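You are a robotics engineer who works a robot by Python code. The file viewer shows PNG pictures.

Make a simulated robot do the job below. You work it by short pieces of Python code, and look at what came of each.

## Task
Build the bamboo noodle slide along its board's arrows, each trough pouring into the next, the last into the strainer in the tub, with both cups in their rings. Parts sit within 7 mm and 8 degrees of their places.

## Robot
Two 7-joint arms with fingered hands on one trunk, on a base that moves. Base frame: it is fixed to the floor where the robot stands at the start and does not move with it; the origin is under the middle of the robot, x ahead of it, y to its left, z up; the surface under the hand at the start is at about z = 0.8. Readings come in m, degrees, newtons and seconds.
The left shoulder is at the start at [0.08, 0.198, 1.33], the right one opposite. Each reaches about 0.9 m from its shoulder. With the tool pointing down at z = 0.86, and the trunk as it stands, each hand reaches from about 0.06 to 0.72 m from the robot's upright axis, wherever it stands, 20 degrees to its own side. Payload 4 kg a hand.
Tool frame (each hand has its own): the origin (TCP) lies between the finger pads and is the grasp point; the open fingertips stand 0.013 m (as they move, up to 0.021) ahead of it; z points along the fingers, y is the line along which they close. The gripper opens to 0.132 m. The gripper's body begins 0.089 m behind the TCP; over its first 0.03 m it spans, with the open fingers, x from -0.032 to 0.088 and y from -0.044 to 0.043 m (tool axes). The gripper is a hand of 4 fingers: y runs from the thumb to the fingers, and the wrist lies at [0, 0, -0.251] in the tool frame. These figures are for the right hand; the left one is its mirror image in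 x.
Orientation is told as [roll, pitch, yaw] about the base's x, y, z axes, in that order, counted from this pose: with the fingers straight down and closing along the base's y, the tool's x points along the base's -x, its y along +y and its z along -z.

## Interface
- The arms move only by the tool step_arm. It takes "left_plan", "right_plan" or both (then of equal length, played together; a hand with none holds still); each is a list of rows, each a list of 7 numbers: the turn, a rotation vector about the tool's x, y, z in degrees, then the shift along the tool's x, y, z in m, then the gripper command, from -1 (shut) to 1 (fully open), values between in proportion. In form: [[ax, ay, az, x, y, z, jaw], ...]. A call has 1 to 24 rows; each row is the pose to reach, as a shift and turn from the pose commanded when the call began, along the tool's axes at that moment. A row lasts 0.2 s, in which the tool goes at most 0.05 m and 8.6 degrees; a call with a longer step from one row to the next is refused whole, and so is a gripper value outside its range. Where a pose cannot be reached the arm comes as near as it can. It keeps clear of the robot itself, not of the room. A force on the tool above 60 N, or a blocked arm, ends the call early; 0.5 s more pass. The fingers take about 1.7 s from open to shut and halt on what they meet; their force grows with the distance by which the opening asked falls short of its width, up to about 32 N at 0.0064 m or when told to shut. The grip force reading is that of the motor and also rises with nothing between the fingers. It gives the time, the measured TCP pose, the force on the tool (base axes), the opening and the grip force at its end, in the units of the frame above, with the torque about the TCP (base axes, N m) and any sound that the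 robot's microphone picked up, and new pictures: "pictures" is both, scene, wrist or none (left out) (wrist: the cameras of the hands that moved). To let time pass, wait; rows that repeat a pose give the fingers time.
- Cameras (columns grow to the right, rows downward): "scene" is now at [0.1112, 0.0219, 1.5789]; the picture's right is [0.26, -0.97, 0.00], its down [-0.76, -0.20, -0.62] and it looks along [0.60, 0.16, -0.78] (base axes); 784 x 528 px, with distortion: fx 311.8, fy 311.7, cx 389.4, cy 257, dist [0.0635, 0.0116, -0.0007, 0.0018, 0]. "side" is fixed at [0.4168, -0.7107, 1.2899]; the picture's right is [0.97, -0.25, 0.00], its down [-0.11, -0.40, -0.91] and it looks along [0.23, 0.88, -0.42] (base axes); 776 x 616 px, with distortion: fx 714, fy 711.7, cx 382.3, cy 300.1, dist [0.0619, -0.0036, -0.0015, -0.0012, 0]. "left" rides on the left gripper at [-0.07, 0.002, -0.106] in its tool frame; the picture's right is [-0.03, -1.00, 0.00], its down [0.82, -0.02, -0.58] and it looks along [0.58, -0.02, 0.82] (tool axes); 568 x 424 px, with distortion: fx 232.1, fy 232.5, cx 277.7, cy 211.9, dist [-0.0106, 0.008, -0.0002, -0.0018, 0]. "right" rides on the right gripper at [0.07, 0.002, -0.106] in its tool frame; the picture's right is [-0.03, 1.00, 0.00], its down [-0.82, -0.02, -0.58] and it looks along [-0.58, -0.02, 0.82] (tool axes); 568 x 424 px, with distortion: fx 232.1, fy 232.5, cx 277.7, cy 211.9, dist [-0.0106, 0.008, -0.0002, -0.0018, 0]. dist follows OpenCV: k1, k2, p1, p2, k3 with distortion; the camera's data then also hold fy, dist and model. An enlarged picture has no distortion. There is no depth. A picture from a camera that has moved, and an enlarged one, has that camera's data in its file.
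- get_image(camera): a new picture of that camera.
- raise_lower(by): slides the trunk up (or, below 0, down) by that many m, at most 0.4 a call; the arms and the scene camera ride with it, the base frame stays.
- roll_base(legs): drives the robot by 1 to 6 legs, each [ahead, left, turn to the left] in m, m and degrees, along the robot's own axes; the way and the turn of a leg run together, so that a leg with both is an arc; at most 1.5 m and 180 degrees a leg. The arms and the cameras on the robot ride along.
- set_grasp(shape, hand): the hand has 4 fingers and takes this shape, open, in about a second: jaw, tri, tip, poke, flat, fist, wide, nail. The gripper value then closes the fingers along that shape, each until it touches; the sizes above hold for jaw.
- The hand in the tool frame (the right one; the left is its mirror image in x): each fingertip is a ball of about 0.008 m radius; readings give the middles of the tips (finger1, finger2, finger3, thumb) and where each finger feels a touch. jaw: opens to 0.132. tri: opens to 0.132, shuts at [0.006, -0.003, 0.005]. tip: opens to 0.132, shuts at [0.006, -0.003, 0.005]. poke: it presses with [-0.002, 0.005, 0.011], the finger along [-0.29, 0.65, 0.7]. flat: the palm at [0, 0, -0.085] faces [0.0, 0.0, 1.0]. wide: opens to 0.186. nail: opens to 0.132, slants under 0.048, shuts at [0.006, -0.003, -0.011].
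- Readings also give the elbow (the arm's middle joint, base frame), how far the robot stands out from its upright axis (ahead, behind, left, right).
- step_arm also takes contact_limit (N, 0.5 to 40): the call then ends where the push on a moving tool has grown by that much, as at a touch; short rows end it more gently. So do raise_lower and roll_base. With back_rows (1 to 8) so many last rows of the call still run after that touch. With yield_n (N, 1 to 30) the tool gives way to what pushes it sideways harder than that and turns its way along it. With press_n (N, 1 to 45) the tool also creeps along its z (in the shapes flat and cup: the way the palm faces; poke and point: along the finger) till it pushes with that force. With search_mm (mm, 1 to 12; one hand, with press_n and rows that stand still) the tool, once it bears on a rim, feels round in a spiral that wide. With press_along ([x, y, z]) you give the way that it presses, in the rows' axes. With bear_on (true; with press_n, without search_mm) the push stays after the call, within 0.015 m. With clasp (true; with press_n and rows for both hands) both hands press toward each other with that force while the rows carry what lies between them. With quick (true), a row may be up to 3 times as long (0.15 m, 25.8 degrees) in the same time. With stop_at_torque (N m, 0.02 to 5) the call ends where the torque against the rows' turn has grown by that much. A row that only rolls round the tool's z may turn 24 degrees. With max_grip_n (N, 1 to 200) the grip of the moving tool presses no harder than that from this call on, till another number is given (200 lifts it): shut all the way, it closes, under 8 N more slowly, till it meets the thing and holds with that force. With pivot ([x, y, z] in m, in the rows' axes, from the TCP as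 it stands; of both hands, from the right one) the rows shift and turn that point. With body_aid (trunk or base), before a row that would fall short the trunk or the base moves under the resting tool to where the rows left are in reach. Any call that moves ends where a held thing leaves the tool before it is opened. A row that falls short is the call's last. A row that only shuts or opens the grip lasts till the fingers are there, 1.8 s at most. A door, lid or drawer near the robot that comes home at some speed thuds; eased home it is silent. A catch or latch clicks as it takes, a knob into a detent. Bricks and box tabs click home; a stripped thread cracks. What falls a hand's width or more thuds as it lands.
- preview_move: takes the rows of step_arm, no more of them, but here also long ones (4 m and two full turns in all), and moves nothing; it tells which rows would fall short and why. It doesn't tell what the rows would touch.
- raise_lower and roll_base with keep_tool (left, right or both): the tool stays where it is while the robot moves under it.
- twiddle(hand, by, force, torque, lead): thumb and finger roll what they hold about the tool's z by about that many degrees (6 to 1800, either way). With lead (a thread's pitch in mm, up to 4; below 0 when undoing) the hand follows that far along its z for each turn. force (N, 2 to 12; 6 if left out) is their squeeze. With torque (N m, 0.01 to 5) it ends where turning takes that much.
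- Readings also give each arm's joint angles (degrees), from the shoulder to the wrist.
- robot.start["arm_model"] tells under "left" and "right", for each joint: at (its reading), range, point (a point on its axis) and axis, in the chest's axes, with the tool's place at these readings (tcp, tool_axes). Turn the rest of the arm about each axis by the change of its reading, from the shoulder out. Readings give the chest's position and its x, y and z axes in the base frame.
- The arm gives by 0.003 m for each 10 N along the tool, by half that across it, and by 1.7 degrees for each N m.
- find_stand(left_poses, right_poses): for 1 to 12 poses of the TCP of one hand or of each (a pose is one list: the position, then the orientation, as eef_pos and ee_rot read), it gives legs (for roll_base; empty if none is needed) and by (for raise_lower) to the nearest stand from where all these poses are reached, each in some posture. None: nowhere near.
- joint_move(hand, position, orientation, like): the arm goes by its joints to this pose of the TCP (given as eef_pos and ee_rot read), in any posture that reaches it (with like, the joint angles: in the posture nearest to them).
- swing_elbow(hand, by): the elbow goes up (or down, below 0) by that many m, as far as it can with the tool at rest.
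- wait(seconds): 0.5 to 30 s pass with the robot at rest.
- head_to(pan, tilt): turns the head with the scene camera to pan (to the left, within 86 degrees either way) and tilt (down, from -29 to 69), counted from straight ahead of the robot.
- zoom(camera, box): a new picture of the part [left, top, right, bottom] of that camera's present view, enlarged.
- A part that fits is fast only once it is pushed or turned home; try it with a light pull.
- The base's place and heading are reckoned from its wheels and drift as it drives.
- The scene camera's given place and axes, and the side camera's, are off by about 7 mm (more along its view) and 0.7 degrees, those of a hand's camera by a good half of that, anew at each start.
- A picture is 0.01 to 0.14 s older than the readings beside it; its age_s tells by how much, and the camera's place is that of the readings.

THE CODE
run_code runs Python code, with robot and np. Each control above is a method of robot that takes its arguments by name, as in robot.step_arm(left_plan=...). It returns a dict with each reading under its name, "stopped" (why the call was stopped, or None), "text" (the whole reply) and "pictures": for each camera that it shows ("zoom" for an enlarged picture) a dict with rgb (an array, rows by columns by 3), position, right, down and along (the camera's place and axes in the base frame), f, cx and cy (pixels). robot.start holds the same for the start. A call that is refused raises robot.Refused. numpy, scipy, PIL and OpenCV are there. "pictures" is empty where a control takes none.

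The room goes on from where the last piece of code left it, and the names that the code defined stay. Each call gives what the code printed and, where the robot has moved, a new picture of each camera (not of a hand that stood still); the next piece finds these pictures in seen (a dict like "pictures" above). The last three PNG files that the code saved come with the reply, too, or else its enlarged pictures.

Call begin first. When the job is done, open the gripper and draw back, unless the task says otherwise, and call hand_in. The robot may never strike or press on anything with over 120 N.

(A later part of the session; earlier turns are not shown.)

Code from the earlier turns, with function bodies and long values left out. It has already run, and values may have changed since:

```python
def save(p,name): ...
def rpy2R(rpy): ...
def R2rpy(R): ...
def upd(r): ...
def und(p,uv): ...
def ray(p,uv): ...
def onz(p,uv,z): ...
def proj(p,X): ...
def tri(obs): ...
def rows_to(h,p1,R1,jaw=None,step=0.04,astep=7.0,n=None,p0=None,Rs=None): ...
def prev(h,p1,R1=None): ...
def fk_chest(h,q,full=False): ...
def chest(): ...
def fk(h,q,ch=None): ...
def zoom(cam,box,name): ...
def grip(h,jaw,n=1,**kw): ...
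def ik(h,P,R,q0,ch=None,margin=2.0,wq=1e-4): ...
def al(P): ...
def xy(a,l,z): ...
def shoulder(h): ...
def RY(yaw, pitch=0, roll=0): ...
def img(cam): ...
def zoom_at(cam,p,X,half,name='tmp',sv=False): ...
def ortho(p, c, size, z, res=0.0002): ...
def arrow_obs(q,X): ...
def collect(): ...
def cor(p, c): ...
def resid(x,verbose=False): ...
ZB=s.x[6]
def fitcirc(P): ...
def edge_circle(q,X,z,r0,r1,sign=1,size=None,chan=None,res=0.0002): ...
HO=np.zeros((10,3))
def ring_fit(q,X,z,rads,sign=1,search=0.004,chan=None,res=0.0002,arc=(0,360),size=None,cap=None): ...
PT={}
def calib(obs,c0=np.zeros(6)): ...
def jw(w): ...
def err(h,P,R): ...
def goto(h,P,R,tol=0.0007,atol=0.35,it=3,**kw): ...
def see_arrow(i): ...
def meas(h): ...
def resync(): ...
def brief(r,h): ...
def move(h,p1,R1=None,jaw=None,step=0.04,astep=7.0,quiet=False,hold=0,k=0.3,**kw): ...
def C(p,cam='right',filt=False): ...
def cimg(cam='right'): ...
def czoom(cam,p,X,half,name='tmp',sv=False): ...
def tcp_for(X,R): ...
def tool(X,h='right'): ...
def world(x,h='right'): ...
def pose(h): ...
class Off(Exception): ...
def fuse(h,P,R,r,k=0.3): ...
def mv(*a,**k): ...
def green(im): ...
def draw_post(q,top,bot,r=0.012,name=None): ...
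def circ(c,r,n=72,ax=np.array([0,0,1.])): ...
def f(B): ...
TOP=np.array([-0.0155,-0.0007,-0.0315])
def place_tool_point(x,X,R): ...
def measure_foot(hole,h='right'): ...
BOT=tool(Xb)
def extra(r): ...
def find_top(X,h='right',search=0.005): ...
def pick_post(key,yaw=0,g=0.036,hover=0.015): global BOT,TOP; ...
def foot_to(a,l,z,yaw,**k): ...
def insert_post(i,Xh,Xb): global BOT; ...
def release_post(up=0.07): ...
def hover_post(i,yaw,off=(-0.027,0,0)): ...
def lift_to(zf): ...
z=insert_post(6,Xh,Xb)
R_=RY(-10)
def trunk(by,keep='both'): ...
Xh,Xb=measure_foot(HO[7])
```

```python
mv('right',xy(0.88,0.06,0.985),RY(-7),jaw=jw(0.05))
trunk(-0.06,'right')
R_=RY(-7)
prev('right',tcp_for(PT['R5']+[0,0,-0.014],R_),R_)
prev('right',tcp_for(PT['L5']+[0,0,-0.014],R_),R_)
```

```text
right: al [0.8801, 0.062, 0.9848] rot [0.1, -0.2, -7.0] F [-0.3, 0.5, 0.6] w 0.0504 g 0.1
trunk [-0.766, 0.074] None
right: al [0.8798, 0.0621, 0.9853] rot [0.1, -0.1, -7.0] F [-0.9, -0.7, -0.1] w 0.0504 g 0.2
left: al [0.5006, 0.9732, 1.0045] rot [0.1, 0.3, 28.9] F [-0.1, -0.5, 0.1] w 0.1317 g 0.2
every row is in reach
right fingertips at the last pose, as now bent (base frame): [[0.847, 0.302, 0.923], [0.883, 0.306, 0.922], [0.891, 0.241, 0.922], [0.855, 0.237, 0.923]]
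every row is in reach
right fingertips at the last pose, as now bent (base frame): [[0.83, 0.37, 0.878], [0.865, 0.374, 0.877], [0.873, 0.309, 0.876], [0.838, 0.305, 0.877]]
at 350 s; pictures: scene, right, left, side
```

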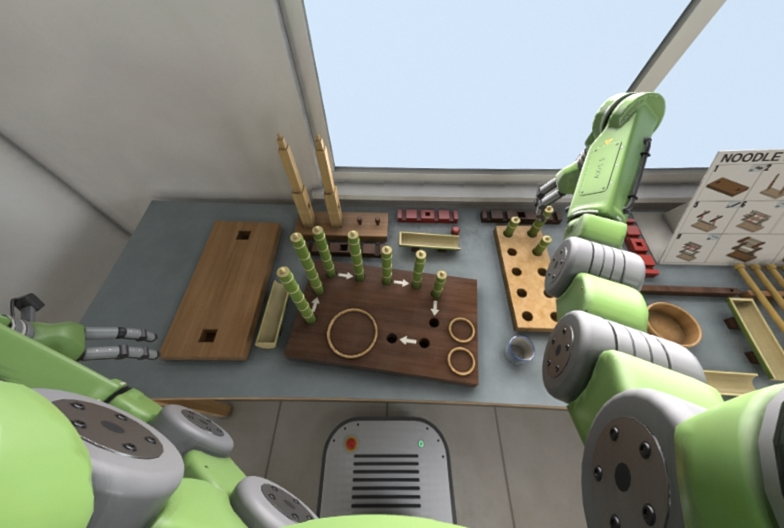

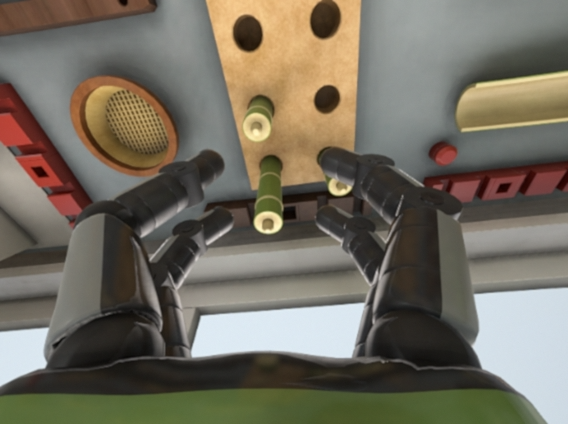

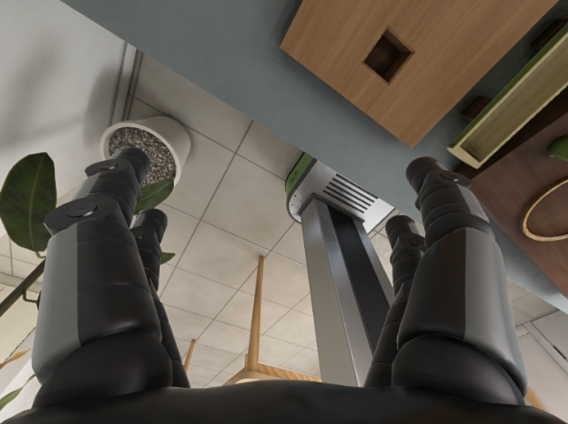

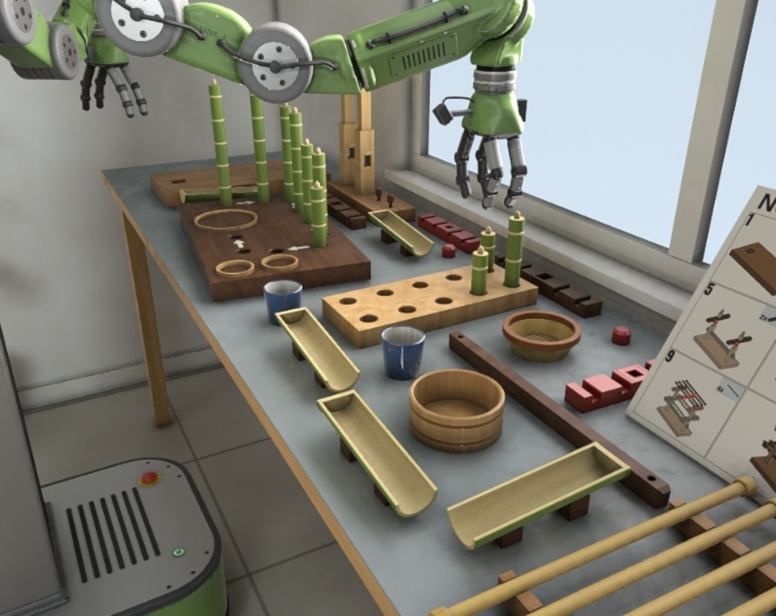

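```python
pick_post('R5',yaw=-7,g=0.014,hover=0.02); lift_to(0.860)
foot_to(0.895,0.087,0.860,-7,step=0.015,quiet=True)
foot_to(0.85,0.135,0.860,-7,step=0.02,quiet=True)
foot_to(0.66,0.25,0.860,-7,step=0.03,quiet=True)
hover_post(7,-7,(-0.010,0.030,0))
Xh,Xb=measure_foot(HO[7])
```

```text
right: al [0.91, 0.054, 0.9604] rot [0.0, 0.4, -6.9] F [-0.1, -0.6, 0.5] w 0.0504 g 0.1
top [0.9314 0.0494 0.9371] shift mm [ 3.5 -2.3  0. ] r 0.0116 score 0.83
right: al [0.9107, 0.053, 0.9295] rot [0.3, 0.1, -7.0] F [-0.4, 0.1, -0.2] w 0.0412 g 0.0
right: al [0.9108, 0.0529, 0.9293] rot [0.2, 0.1, -6.9] F [0.7, -0.1, -1.0] w 0.0057 g 20.2 Fm [-0.02, -0.08, -0.11]
  tips [[0.0179, 0.0059, 0.0044], [-0.018, 0.0179, 0.0051], [-0.0188, -0.0155, 0.0035], [0.0185, -0.0042, 0.0037]]
touch [None, [-0.0179, 0.0134, 0.0049], [-0.0192, -0.0105, 0.0041], None]
top [0.9318 0.0514 0.9371] shift mm [1.8 1.1 0. ] r 0.0117 score 0.78
TOP [-0.0199  0.0012 -0.0087]
BOT [-0.02    0.0011  0.1219]
right: al [0.9114, 0.0525, 0.9585] rot [0.2, 0.1, -7.0] F [0.4, 0.4, -0.1] w 0.0057 g 19.2
touch [None, [-0.018, 0.0133, 0.0048], [-0.0191, -0.0108, 0.004], None]
right: al [0.9117, 0.0524, 0.9826] rot [0.2, 0.0, -6.9] F [0.0, -0.7, -1.2] w 0.0057 g 20.1
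right: al [0.6368, 0.3909, 0.9808] rot [-0.1, 0.1, -7.0] F [0.2, 1.0, -0.2] w 0.0057 g 20.2
right: al [0.639, 0.3886, 0.9662] rot [0.1, 0.1, -7.0] F [-0.4, 0.4, 0.6] w 0.0057 g 19.7
hole [0.6405 0.3591 0.8328] [-3.   0.1  0. ] 0.0123 0.89 | foot [0.6527 0.3864 0.8448] tool [-0.0149 -0.0006  0.1219] 0.0115 0.99
at 368 s; pictures: scene, right, side, v.png
```

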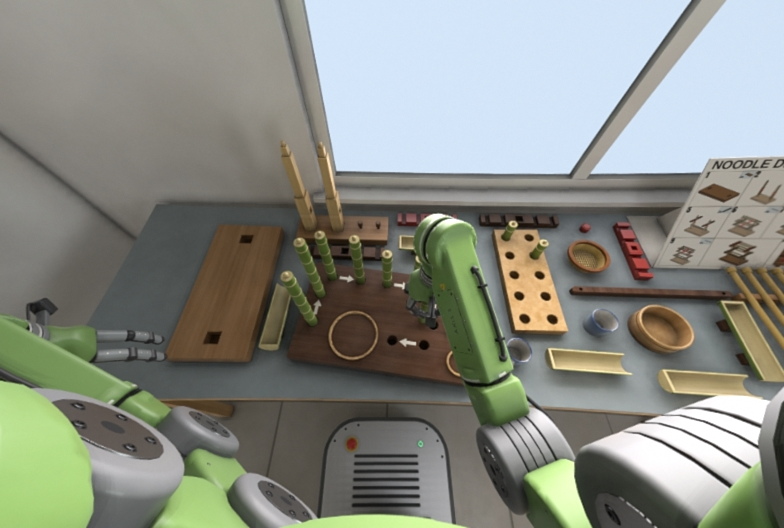

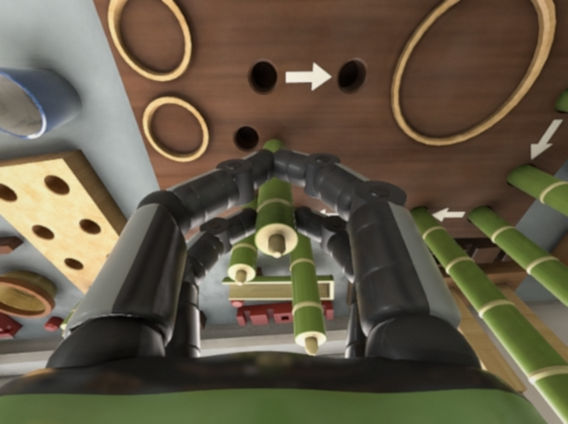

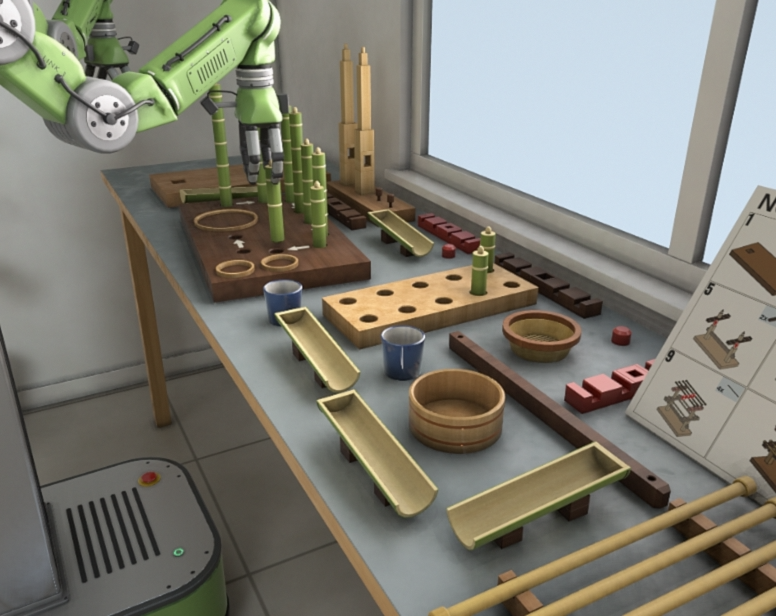

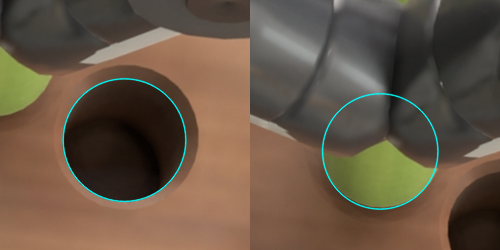

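```python
def over_hole(i,Xh,Xb):
    global BOT
    BOT=tool(Xb); p0,R_=pose('right'); d=Xh-Xb; d[2]=ZB+0.004-Xb[2]; d+=R_@[-0.0004,0,0]
    mv('right',p0+d,R_,step=0.01,k=0,quiet=True)
    czoom('side',cimg('side'),HO[i],65,'s1',True)
def push_in():
    p0,R_=pose('right')
    r=move('right',p0+[0,0,-0.040],R_,step=0.002,contact_limit=4,k=0)
    z=world(BOT)[2]; print('foot z',round(z,4),r.get('right_touch')); return z
over_hole(7,Xh,Xb+pose('right')[1]@[-0.0007,0,0])
```

```text
at 372 s; pictures: scene, right, side, s1.png
```

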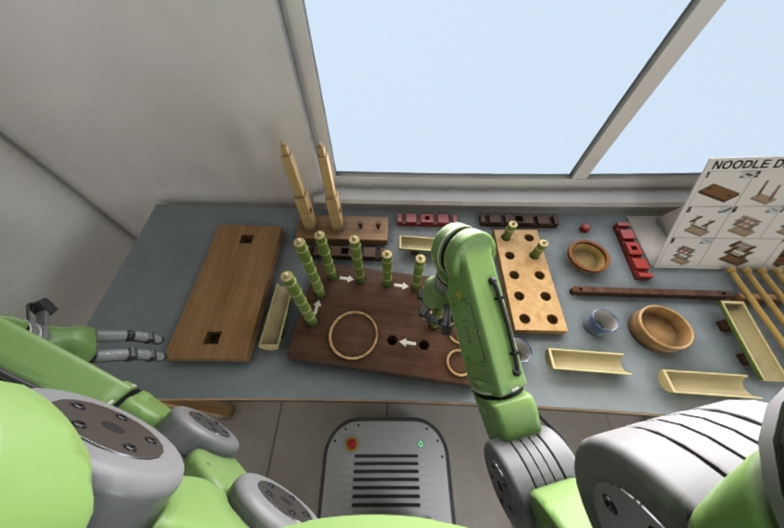

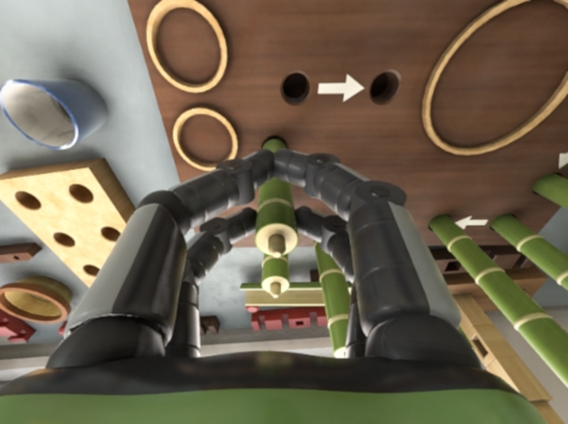

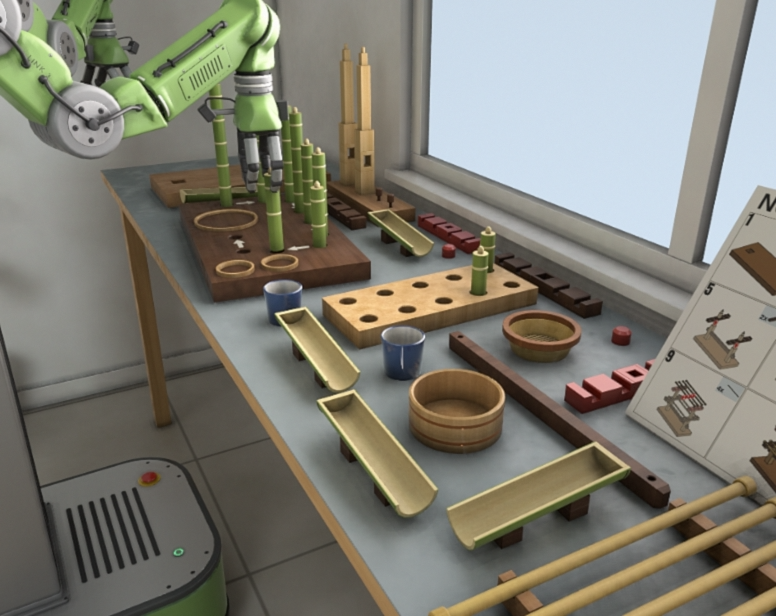

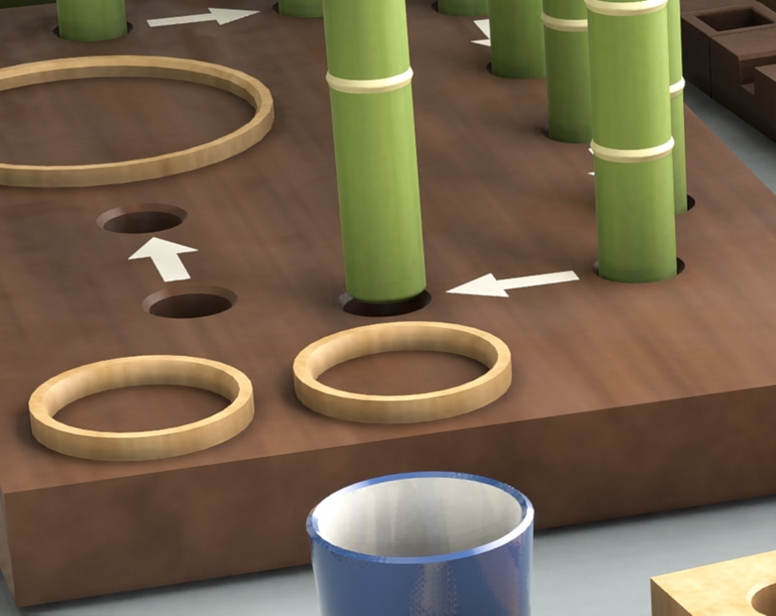

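```python
z=push_in(); assert z<0.812
release_post(0.052)
mv('right',xy(0.64,0.25,0.985),RY(-7),jaw=jw(0.05),quiet=True)
mv('right',xy(0.86,0.13,0.97),RY(-7),quiet=True)
def pick_post(key,yaw=0,g=0.036,hover=0.015,close=-1):
    global TOP,BOT
    T=PT[key].copy(); R_=RY(yaw)
    mv('right',tcp_for(T+[0,0,hover],R_),R_,jaw=jw(0.05),step=0.02,k=0.5)
    T2,vis=find_top(T)
    if np.linalg.norm(T2-T)>0.0055: save(vis,'v.png'); raise Off('top far off')
    T=T+0.6*(T2-T)
    mv('right',tcp_for(T+[0,0,-g],R_),R_,step=0.015,jaw=jw(0.042),k=0.2)
    r=grip('right',close,max_grip_n=20); t=r.get('right_touch'); print('touch',t)
    if not t or t[1] is None or t[2] is None: raise Off('no touch')
    X,vis2=find_top(T); TOP=tool(X); print('TOP',TOP); save(np.hstack([vis,vis2]),'v.png')
    BOT=tool(np.r_[X[:2],0.8065]); BOT[0]=-0.018; print('BOT',BOT)
    p0,R_=pose('right'); r=mv('right',p0+[0,0,0.012],R_,step=0.006,hold=2); print('touch',r.get('right_touch'))
pick_post('L5',yaw=-7,g=0.014,hover=0.02,close=jw(0.012))
zoom('right',[160,60,400,260],'a2')
```

```text
right: al [0.6266, 0.3606, 0.9309] rot [0.1, 0.0, -7.0] F [-0.4, -0.3, 1.6] w 0.0058 g 20.1 STOPPED: stopped in row 19 (right hand): the force on the tool changed by as much as was asked; the commanded pose now lies on the row's line, as far along as the tool got
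foot z 0.809 [None, [-0.0185, 0.0134, 0.0042], [-0.0186, -0.0108, 0.0036], None]
right: al [0.6259, 0.3599, 0.9306] rot [0.0, 0.1, -7.0] F [-0.9, -0.5, -0.5] w 0.0453 g 0.0 Fm [0.18, -0.16, 0.97]
  tips [[0.018, 0.0317, 0.0064], [-0.0172, 0.0314, 0.0056], [-0.0174, -0.0315, 0.0046], [0.0174, -0.0301, 0.005]]
right: al [0.6263, 0.3611, 0.9817] rot [0.0, 0.0, -6.9] F [-0.5, -0.9, 0.8] w 0.0453 g 0.0
right: al [0.9074, 0.1243, 0.9168] rot [-0.3, -0.2, -7.3] F [0.5, 1.0, 0.6] w 0.0494 g 0.0
top [0.9315 0.1201 0.8916] shift mm [ 4.2 -1.8  0. ] r 0.0115 score 0.85
right: al [0.9114, 0.122, 0.8828] rot [0.3, 0.0, -6.9] F [0.0, 0.0, -0.2] w 0.0401 g 0.2
right: al [0.9117, 0.1217, 0.8833] rot [0.3, -0.1, -6.9] F [0.6, 0.5, 0.6] w 0.0126 g 0.1 Fm [-0.06, 0.0, 0.25]
  tips [[0.0177, 0.0126, 0.0049], [-0.0179, 0.018, 0.0055], [-0.0178, -0.0186, 0.0054], [0.0181, -0.014, 0.0046]]
touch [None, [-0.0184, 0.0117, 0.006], [-0.0175, -0.0123, 0.0054], None]
top [0.9314 0.1216 0.8916] shift mm [ 1.6  0.8 -0. ] r 0.0115 score 0.8
TOP [-0.0196  0.0012 -0.009 ]
BOT [-0.018   0.0011  0.0762]
right: al [0.9117, 0.1213, 0.896] rot [0.3, -0.1, -6.9] F [1.0, -0.2, -0.3] w 0.0129 g 0.0 Fm [-0.16, 0.16, -0.08]
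touch [None, [-0.0183, 0.0119, 0.0061], [-0.0181, -0.0118, 0.0065], None]
at 389 s; pictures: scene, right, side, v.png, a2.png
```

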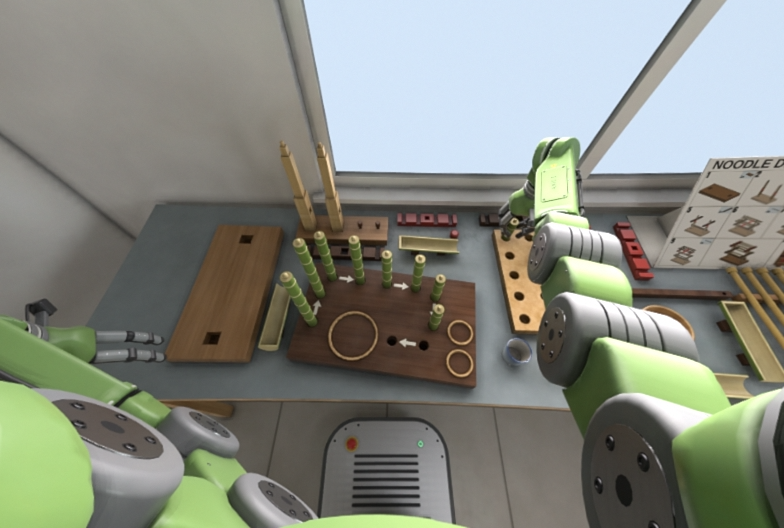

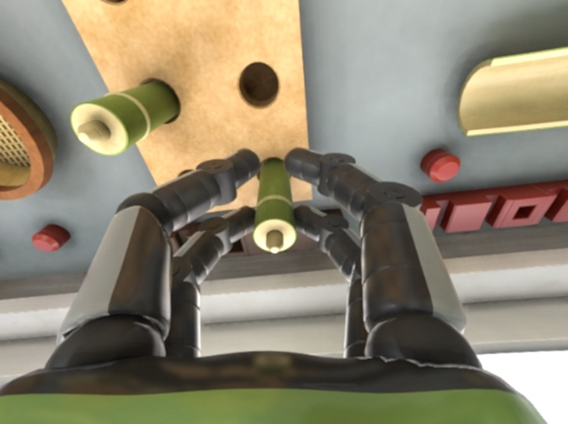

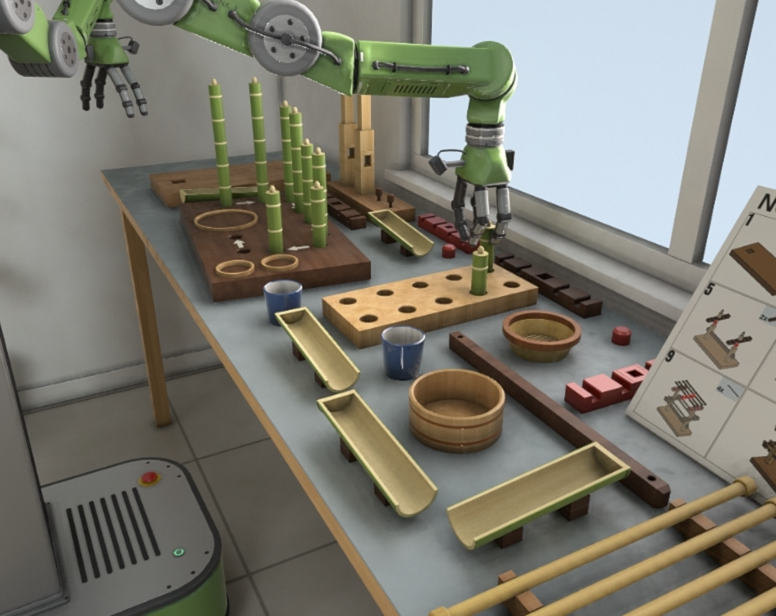

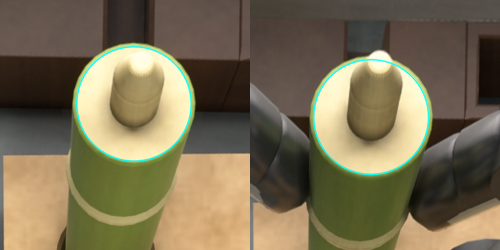

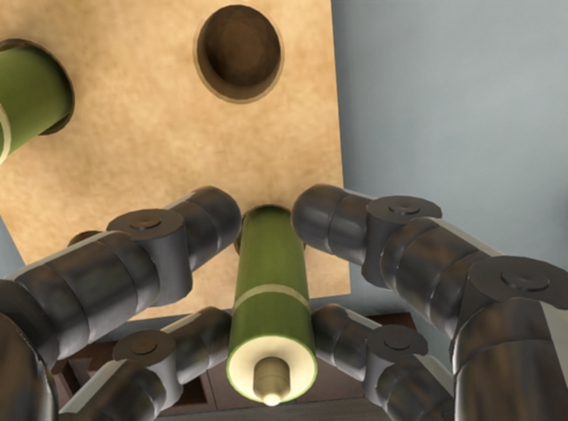

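```python
p0,R_=pose('right')
r=move('right',p0+[0,0,-0.018],R_,step=0.002,contact_limit=3,k=0); print(world(BOT)[2],r.get('right_touch'),r['right_fingertips'])
zoom('right',[160,60,400,260],'a3')
```

```text
right: al [0.9116, 0.1214, 0.8836] rot [0.3, -0.1, -6.9] F [0.3, 0.1, 0.4] w 0.013 g 0.0 STOPPED: stopped in row 10 (right hand): the force on the tool changed by as much as was asked; the commanded pose now lies on the row's line, as far along as the tool got
0.8074781867573331 [None, [-0.0179, 0.0114, 0.0056], [-0.0184, -0.0122, 0.0057], None] [[0.018, 0.0136, 0.0053], [-0.0181, 0.0173, 0.0061], [-0.0189, -0.0171, 0.0063], [0.0181, -0.014, 0.0046]]
at 392 s; pictures: scene, right, side, a3.png
```

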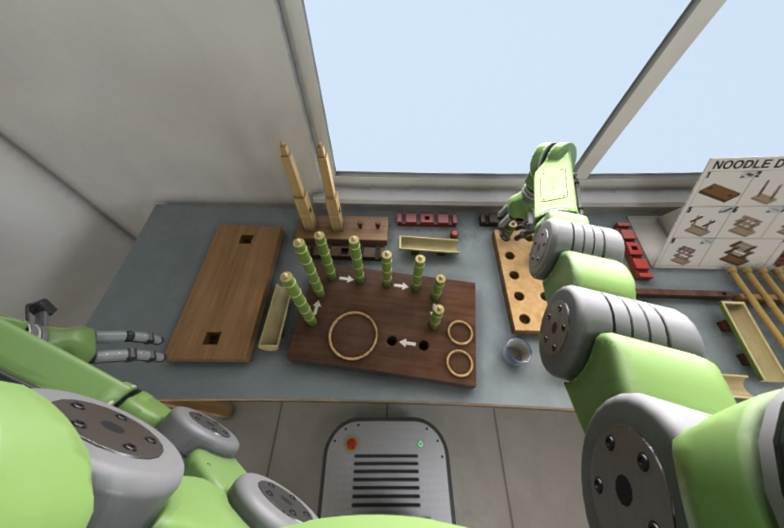

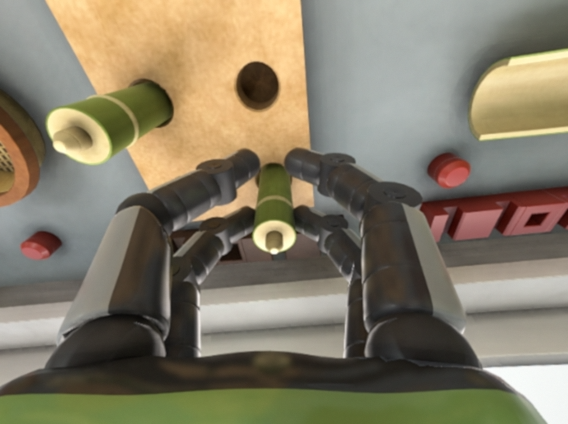

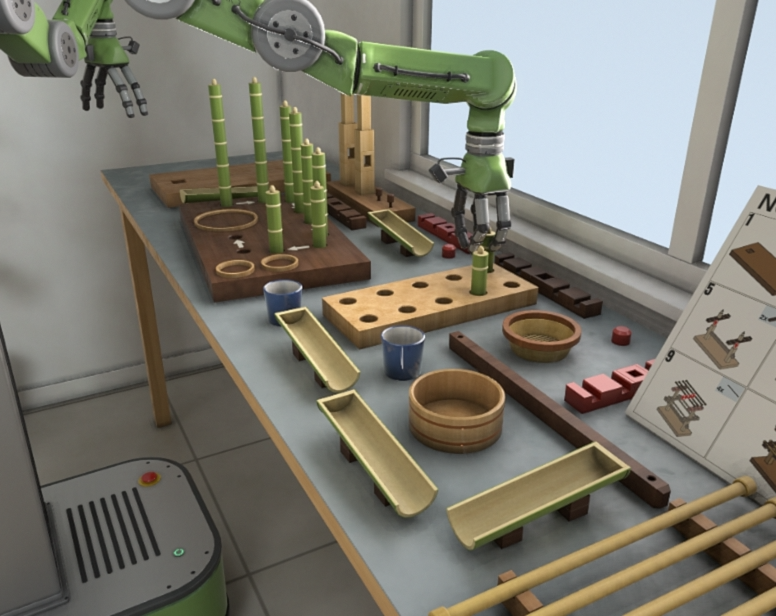

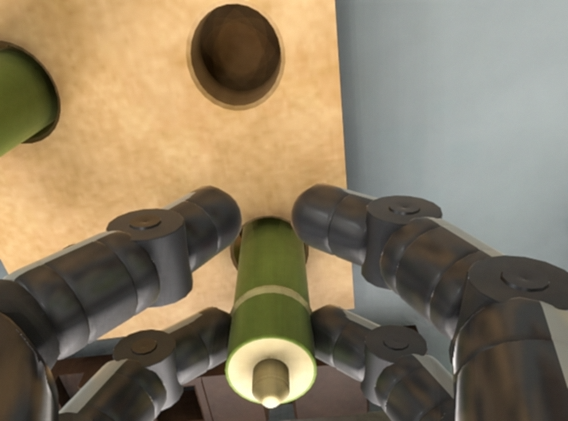

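```python
def measure_foot(hole,h='right',arc=80):
    B=world(BOT,h); p=cimg(h)
    d=np.linalg.norm(p['position']-hole); q=czoom(h,p,hole,max(48,int(232*0.04/d)),'hole')
    Xh,r,sc,v1=ring_fit(q,hole,ZB-0.0025,[0.0123],size=0.05)
    d=np.linalg.norm(p['position']-B); q=czoom(h,p,B,max(48,int(232*0.04/d)),'foot')
    c=al(p['position'])-al(B); ang=np.degrees(np.arctan2(-c[1],-c[0]))
    Xb,rb,scb,v2=ring_fit(q,B,B[2],[0.0122],sign=-1,search=0.005,chan=green,arc=(ang-arc,ang+arc),size=0.05)
    u=p['position']-Xb; u[2]=0; Xb=Xb+u/np.linalg.norm(u)*(rb-0.0122)
    print('hole',al(Xh),((al(Xh)-al(hole))*1000).round(1),round(r,4),round(sc,2),'| foot',al(Xb),'tool',tool(Xb,h),round(rb,4),round(scb,2))
    save(np.hstack([v1,v2]),'v.png'); return Xh,Xb
lift_to(0.875)
foot_to(0.85,0.16,0.875,-7,step=0.025,quiet=True)
foot_to(0.68,0.225,0.88,-27,step=0.03,quiet=True)
foot_to(0.56,0.28,0.88,-27,step=0.03,quiet=True)
R_=RY(-27); X=HO[8]+R_@[-0.010,-0.032,0]; X[2]=0.885
prev('right',place_tool_point(BOT,X,R_),R_)
zoom('side',[190,90,400,300],'a')
```

```text
right: al [0.9115, 0.124, 0.9508] rot [0.3, -0.1, -6.9] F [-0.4, -0.6, -0.7] w 0.0129 g 0.1
every row is in reach
right fingertips at the last pose, as now bent (base frame): [[0.451, 0.506, 0.955], [0.487, 0.499, 0.954], [0.479, 0.468, 0.954], [0.445, 0.478, 0.955]]
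at 399 s; pictures: scene, right, side, a.png
```

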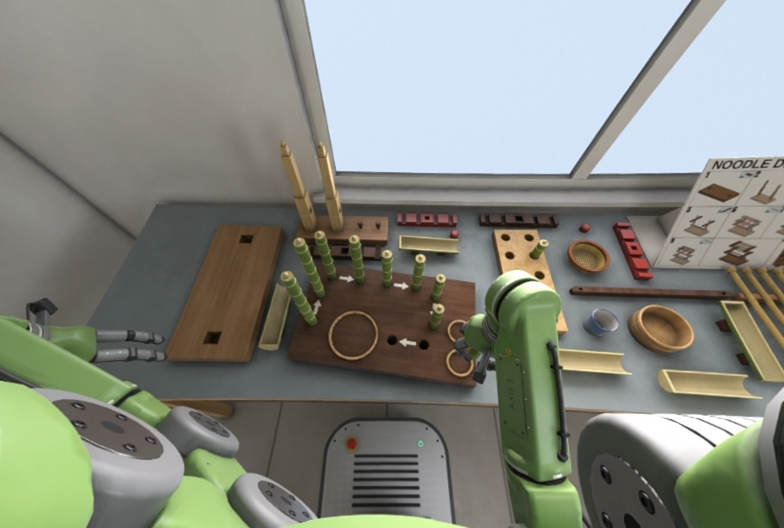

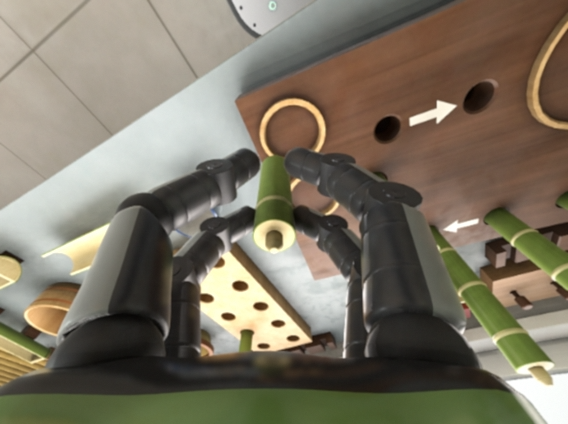

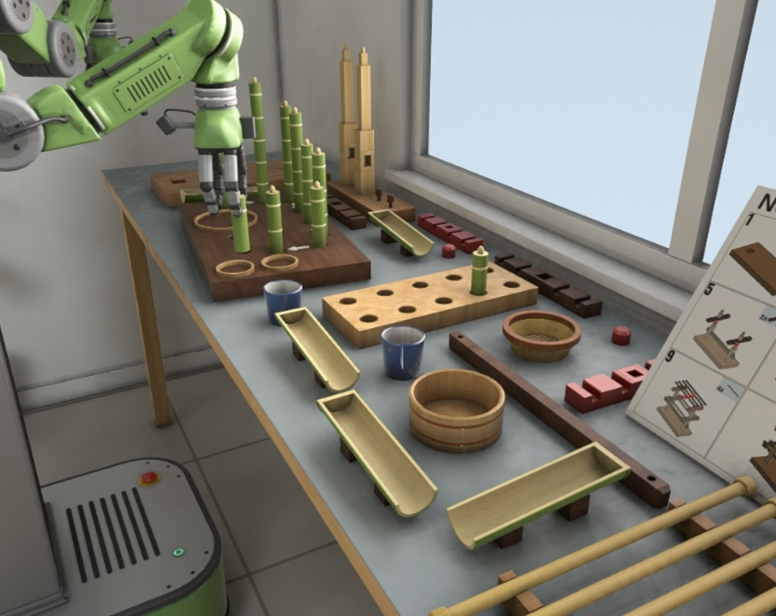

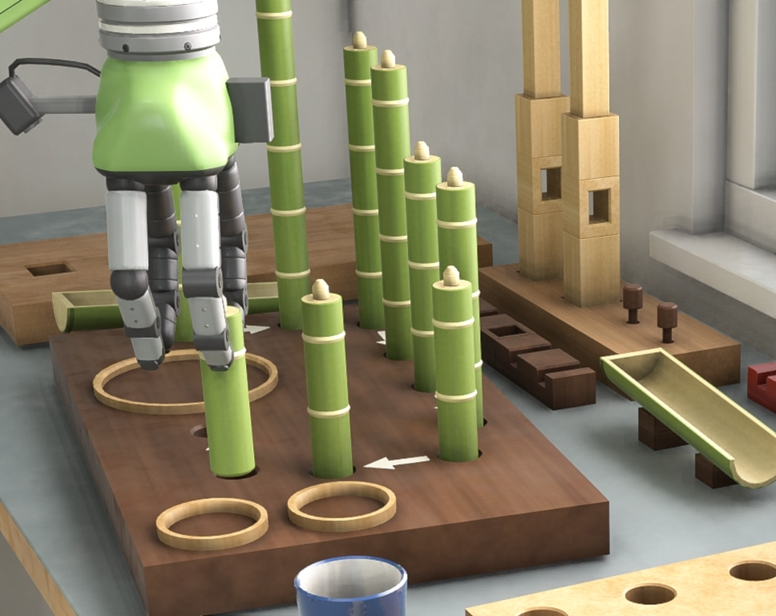

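```python
X=HO[8]+R_@[-0.012,-0.045,0]; X[2]=0.88
mv('right',place_tool_point(BOT,X,R_),R_,step=0.02,k=0.5)
Xh,Xb=measure_foot(HO[8],arc=55)
```

```text
right: al [0.5659, 0.3481, 0.9551] rot [-0.3, 0.0, -26.9] F [-0.2, -0.3, -0.6] w 0.0128 g 0.1
hole [0.5909 0.3879 0.8328] [-0.5  2.  -0. ] 0.0123 0.85 | foot [0.5791 0.3418 0.8795] tool [-0.0148  0.001   0.0762] 0.0098 0.9
at 400 s; pictures: scene, right, side, v.png
```

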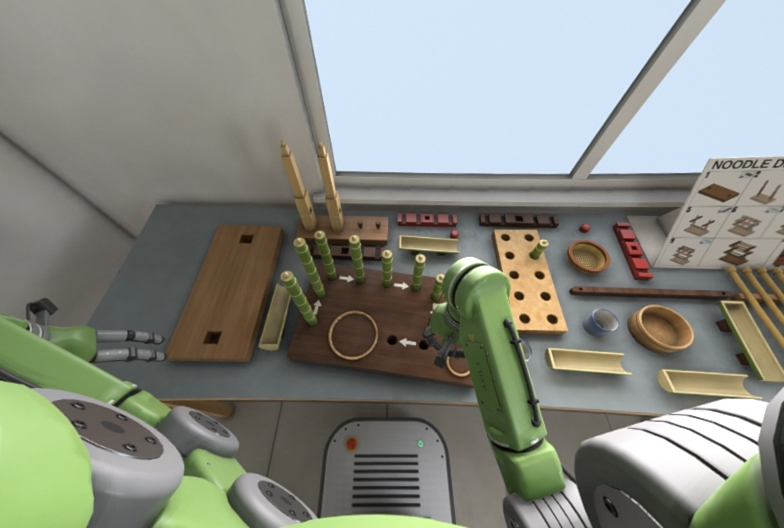

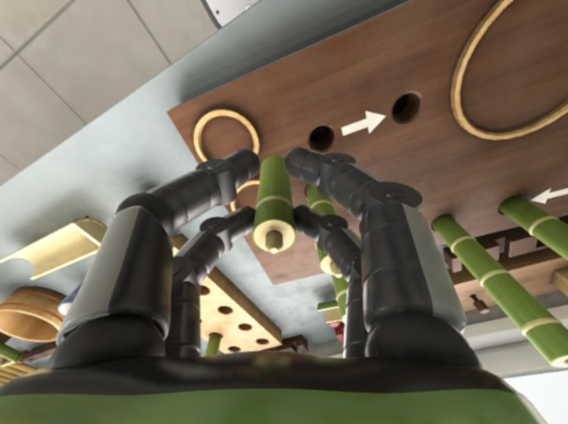

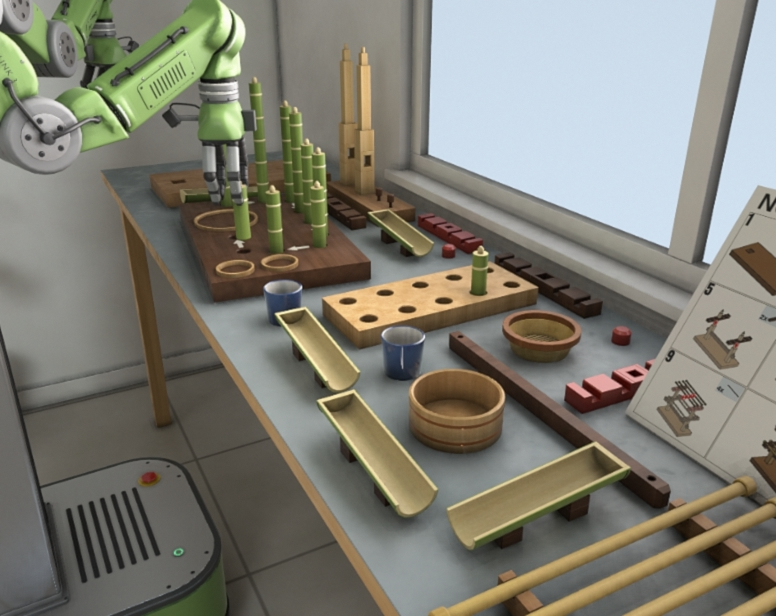

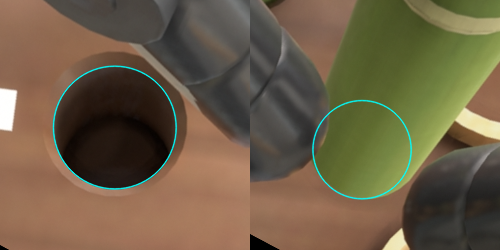

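```python
Xb=world([-0.0158,0.0008,BOT[2]])
p0,R_=pose('right'); d=Xh-Xb; d[2]=-0.02; BOT=tool(Xb)
mv('right',p0+d,R_,step=0.012,k=0,quiet=True)
over_hole(8,Xh,world(BOT))
```

```text
at 403 s; pictures: scene, right, side, s1.png
```

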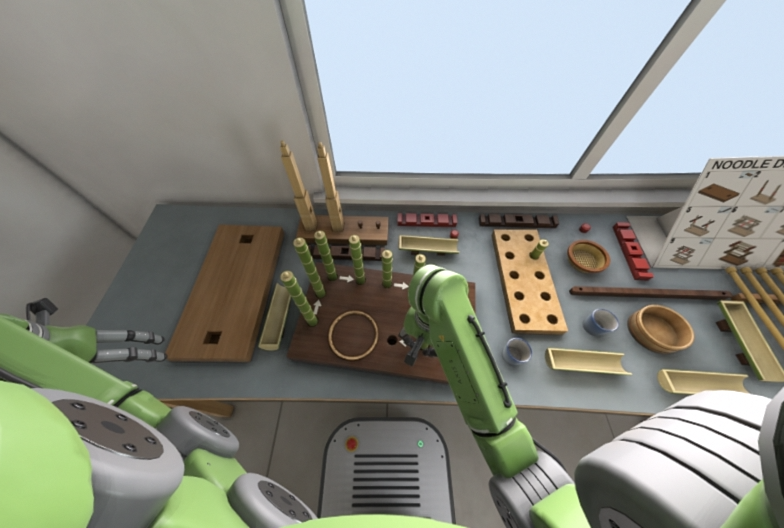

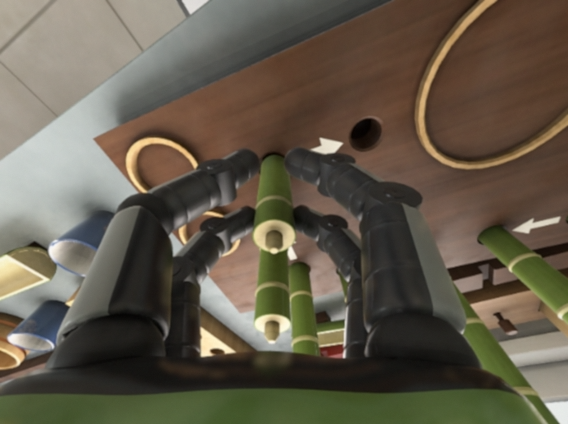

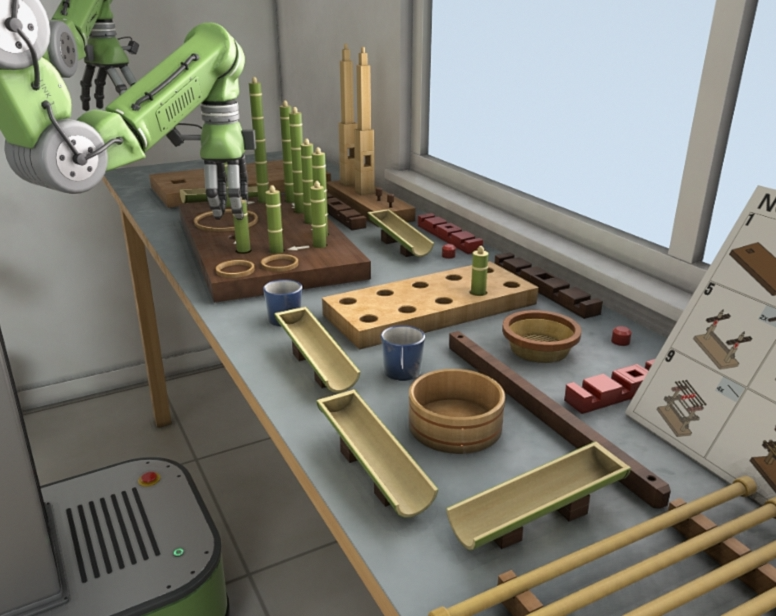

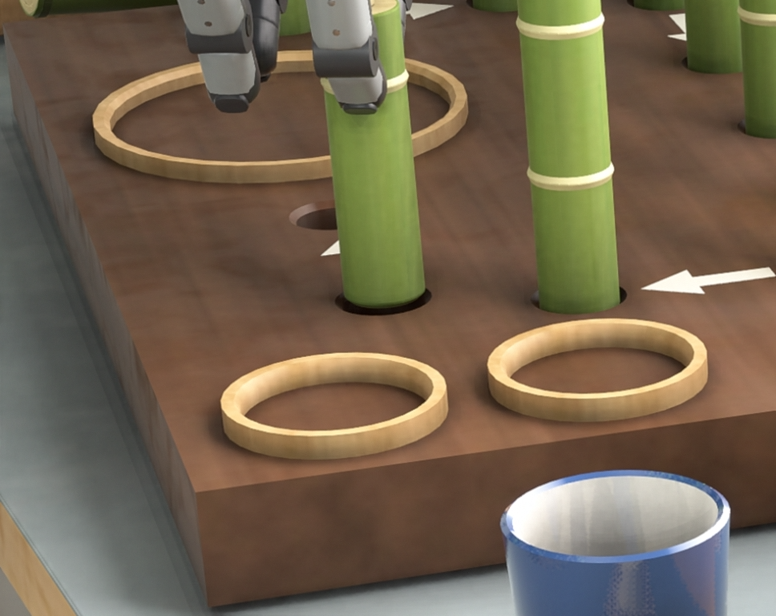

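```python
z=push_in(); assert z<0.812
release_post(0.055)
mv('right',xy(0.55,0.33,0.975),RY(-27),jaw=jw(0.05),quiet=True)
mv('right',xy(0.60,0.22,0.98),RY(-15),quiet=True)
mv('right',xy(0.82,0.06,0.96),RY(-7),quiet=True)
pick_post('R4',yaw=-7,g=0.014,hover=0.02,close=jw(0.012))
lift_to(0.88)
foot_to(0.68,0.20,0.885,-7,step=0.03,quiet=True)
foot_to(0.55,0.27,0.885,-7,step=0.03,quiet=True)
foot_to(0.535,0.40,0.885,-7,step=0.03,quiet=True)
foot_to(0.56,0.48,0.885,-7,step=0.03,quiet=True)
R_=RY(-7); X=HO[9]+R_@[-0.015,0.045,0]; X[2]=0.88
mv('right',place_tool_point(BOT,X,R_),R_,step=0.02,k=0.5)
Xh,Xb=measure_foot(HO[9],arc=55)
xb=tool(Xb); Xb=world([xb[0]-0.001,xb[1],BOT[2]])
assert abs(xb[0]+0.017)<0.005 and abs(xb[1])<0.005 and np.linalg.norm(Xh-HO[9])<0.005
p0,R_=pose('right'); d=Xh-Xb; d[2]=-0.02; BOT=tool(Xb)
mv('right',p0+d,R_,step=0.012,k=0,quiet=True)
over_hole(9,Xh,world(BOT))
```

```text
right: al [0.5767, 0.3948, 0.8868] rot [-0.3, -0.1, -27.1] F [0.3, -0.3, 0.9] w 0.0129 g 0.0 STOPPED: stopped in row 18 (right hand): the force on the tool changed by as much as was asked; the commanded pose now lies on the row's line, as far along as the tool got
foot z 0.8107 [None, [-0.0181, 0.0118, 0.0059], [-0.0191, -0.0113, 0.0062], None]
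right: al [0.5767, 0.3949, 0.8865] rot [-0.3, 0.0, -27.1] F [0.4, 0.3, -0.5] w 0.0421 g 0.1 Fm [0.02, -0.15, 0.05]
  tips [[0.0176, 0.0303, 0.0057], [-0.0186, 0.02, 0.0032], [-0.0178, -0.0207, 0.0027], [0.0184, -0.0313, 0.0048]]
right: al [0.5762, 0.3932, 0.9431] rot [-0.2, -0.1, -27.1] F [-0.1, 0.3, 1.1] w 0.0459 g 0.1
right: al [0.5836, 0.2583, 0.9767] rot [0.2, 0.3, -19.3] F [0.0, -0.6, 0.1] w 0.0498 g 0.1
  >> right hand out of reach, approached as far as the arm can: row 3 (row 3: the arm would meet the robot's body; short by 0.011 m and 1.0 degrees)
Traceback (most recent call last):
  File "code52", line 5, in <module>
    mv('right',xy(0.60,0.22,0.98),RY(-15),quiet=True)
    ~~^^^^^^^^^^^^^^^^^^^^^^^^^^^^^^^^^^^^^^^^^^^^^^^
  File "code30", line 12, in mv
    r=move(*a,**k)
  File "code27", line 29, in move
    q=np.array(rows[-1]); fuse(h,p0+Rs@q[3:6],Rs@Rot.from_rotvec(q[:3],degrees=True).as_matrix(),r,k)
                          ~~~~^^^^^^^^^^^^^^^^^^^^^^^^^^^^^^^^^^^^^^^^^^^^^^^^^^^^^^^^^^^^^^^^^^^^^^^
  File "code30", line 9, in fuse
    brief(r,h); extra(r); raise Off(f'off by {(e*1000).round(1)} {np.degrees(a).round(1)}')
                          ^^^^^^^^^^^^^^^^^^^^^^^^^^^^^^^^^^^^^^^^^^^^^^^^^^^^^^^^^^^^^^^^^
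Off: off by [-25.2  33.2  -3.3] [ 0.2  0.3 -4.3]
at 412 s; pictures: scene, right, side
```

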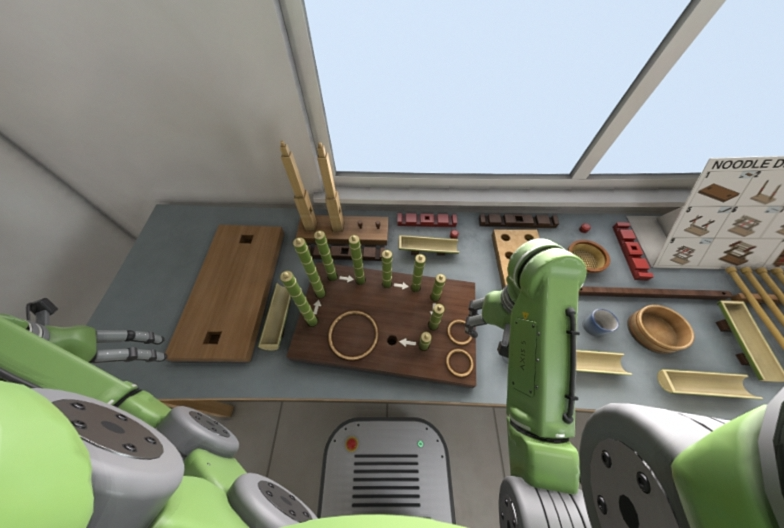

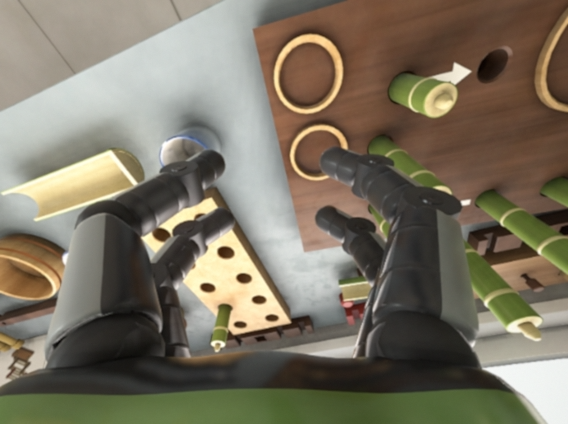

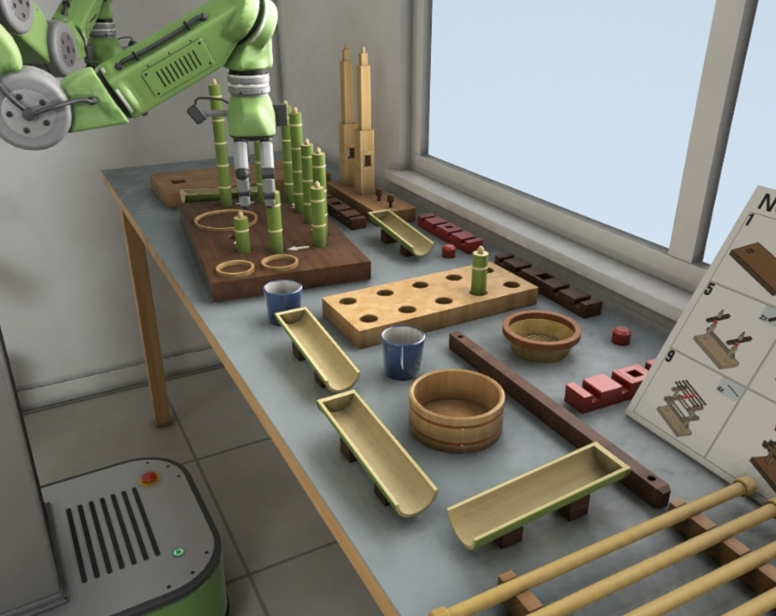

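```python
def release_post(up=0.07):
    grip('right',jw(0.045),n=5); p0,R_=pose('right'); mv('right',p0+[0,0,up],R_,step=0.02)
mv('right',xy(0.68,0.20,0.97),RY(-15),quiet=True)
mv('right',xy(0.82,0.06,0.96),RY(-7),quiet=True)
pick_post('R4',yaw=-7,g=0.014,hover=0.02,close=jw(0.012))
lift_to(0.875)
foot_to(0.68,0.22,0.875,-7,step=0.03,quiet=True)
foot_to(0.56,0.27,0.872,-7,step=0.03,quiet=True)
foot_to(0.535,0.38,0.872,-7,step=0.03,quiet=True)
foot_to(0.555,0.48,0.872,-7,step=0.03,quiet=True)
R_=RY(-7); X=HO[9]+R_@[-0.015,0.045,0]; X[2]=0.88
mv('right',place_tool_point(BOT,X,R_),R_,step=0.02,k=0.5)
Xh,Xb=measure_foot(HO[9],arc=55)
xb=tool(Xb); Xb=world([xb[0]-0.001,xb[1],BOT[2]])
assert abs(xb[0]+0.017)<0.005 and abs(xb[1])<0.005 and np.linalg.norm(Xh-HO[9])<0.005
p0,R_=pose('right'); d=Xh-Xb; d[2]=-0.02; BOT=tool(Xb)
mv('right',p0+d,R_,step=0.012,k=0,quiet=True)
over_hole(9,Xh,world(BOT))
```

```text
right: al [0.5833, 0.2587, 0.9769] rot [0.1, 0.2, -19.3] F [0.0, 0.3, 0.5] w 0.0498 g 0.0
  >> right hand out of reach, approached as far as the arm can: row 1 (row 1: the arm would meet the robot's body; short by 0.038 m and 1.0 degrees)
Traceback (most recent call last):
  File "code53", line 4, in <module>
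    mv('right',xy(0.68,0.20,0.97),RY(-15),quiet=True)
    ~~^^^^^^^^^^^^^^^^^^^^^^^^^^^^^^^^^^^^^^^^^^^^^^^
  File "code30", line 12, in mv
    r=move(*a,**k)
  File "code27", line 29, in move
    q=np.array(rows[-1]); fuse(h,p0+Rs@q[3:6],Rs@Rot.from_rotvec(q[:3],degrees=True).as_matrix(),r,k)
                          ~~~~^^^^^^^^^^^^^^^^^^^^^^^^^^^^^^^^^^^^^^^^^^^^^^^^^^^^^^^^^^^^^^^^^^^^^^^
  File "code30", line 9, in fuse
    brief(r,h); extra(r); raise Off(f'off by {(e*1000).round(1)} {np.degrees(a).round(1)}')
                          ^^^^^^^^^^^^^^^^^^^^^^^^^^^^^^^^^^^^^^^^^^^^^^^^^^^^^^^^^^^^^^^^^
Off: off by [-108.    33.5    6.9] [ 0.1  0.2 -4.3]
at 412 s; pictures: scene, side
```

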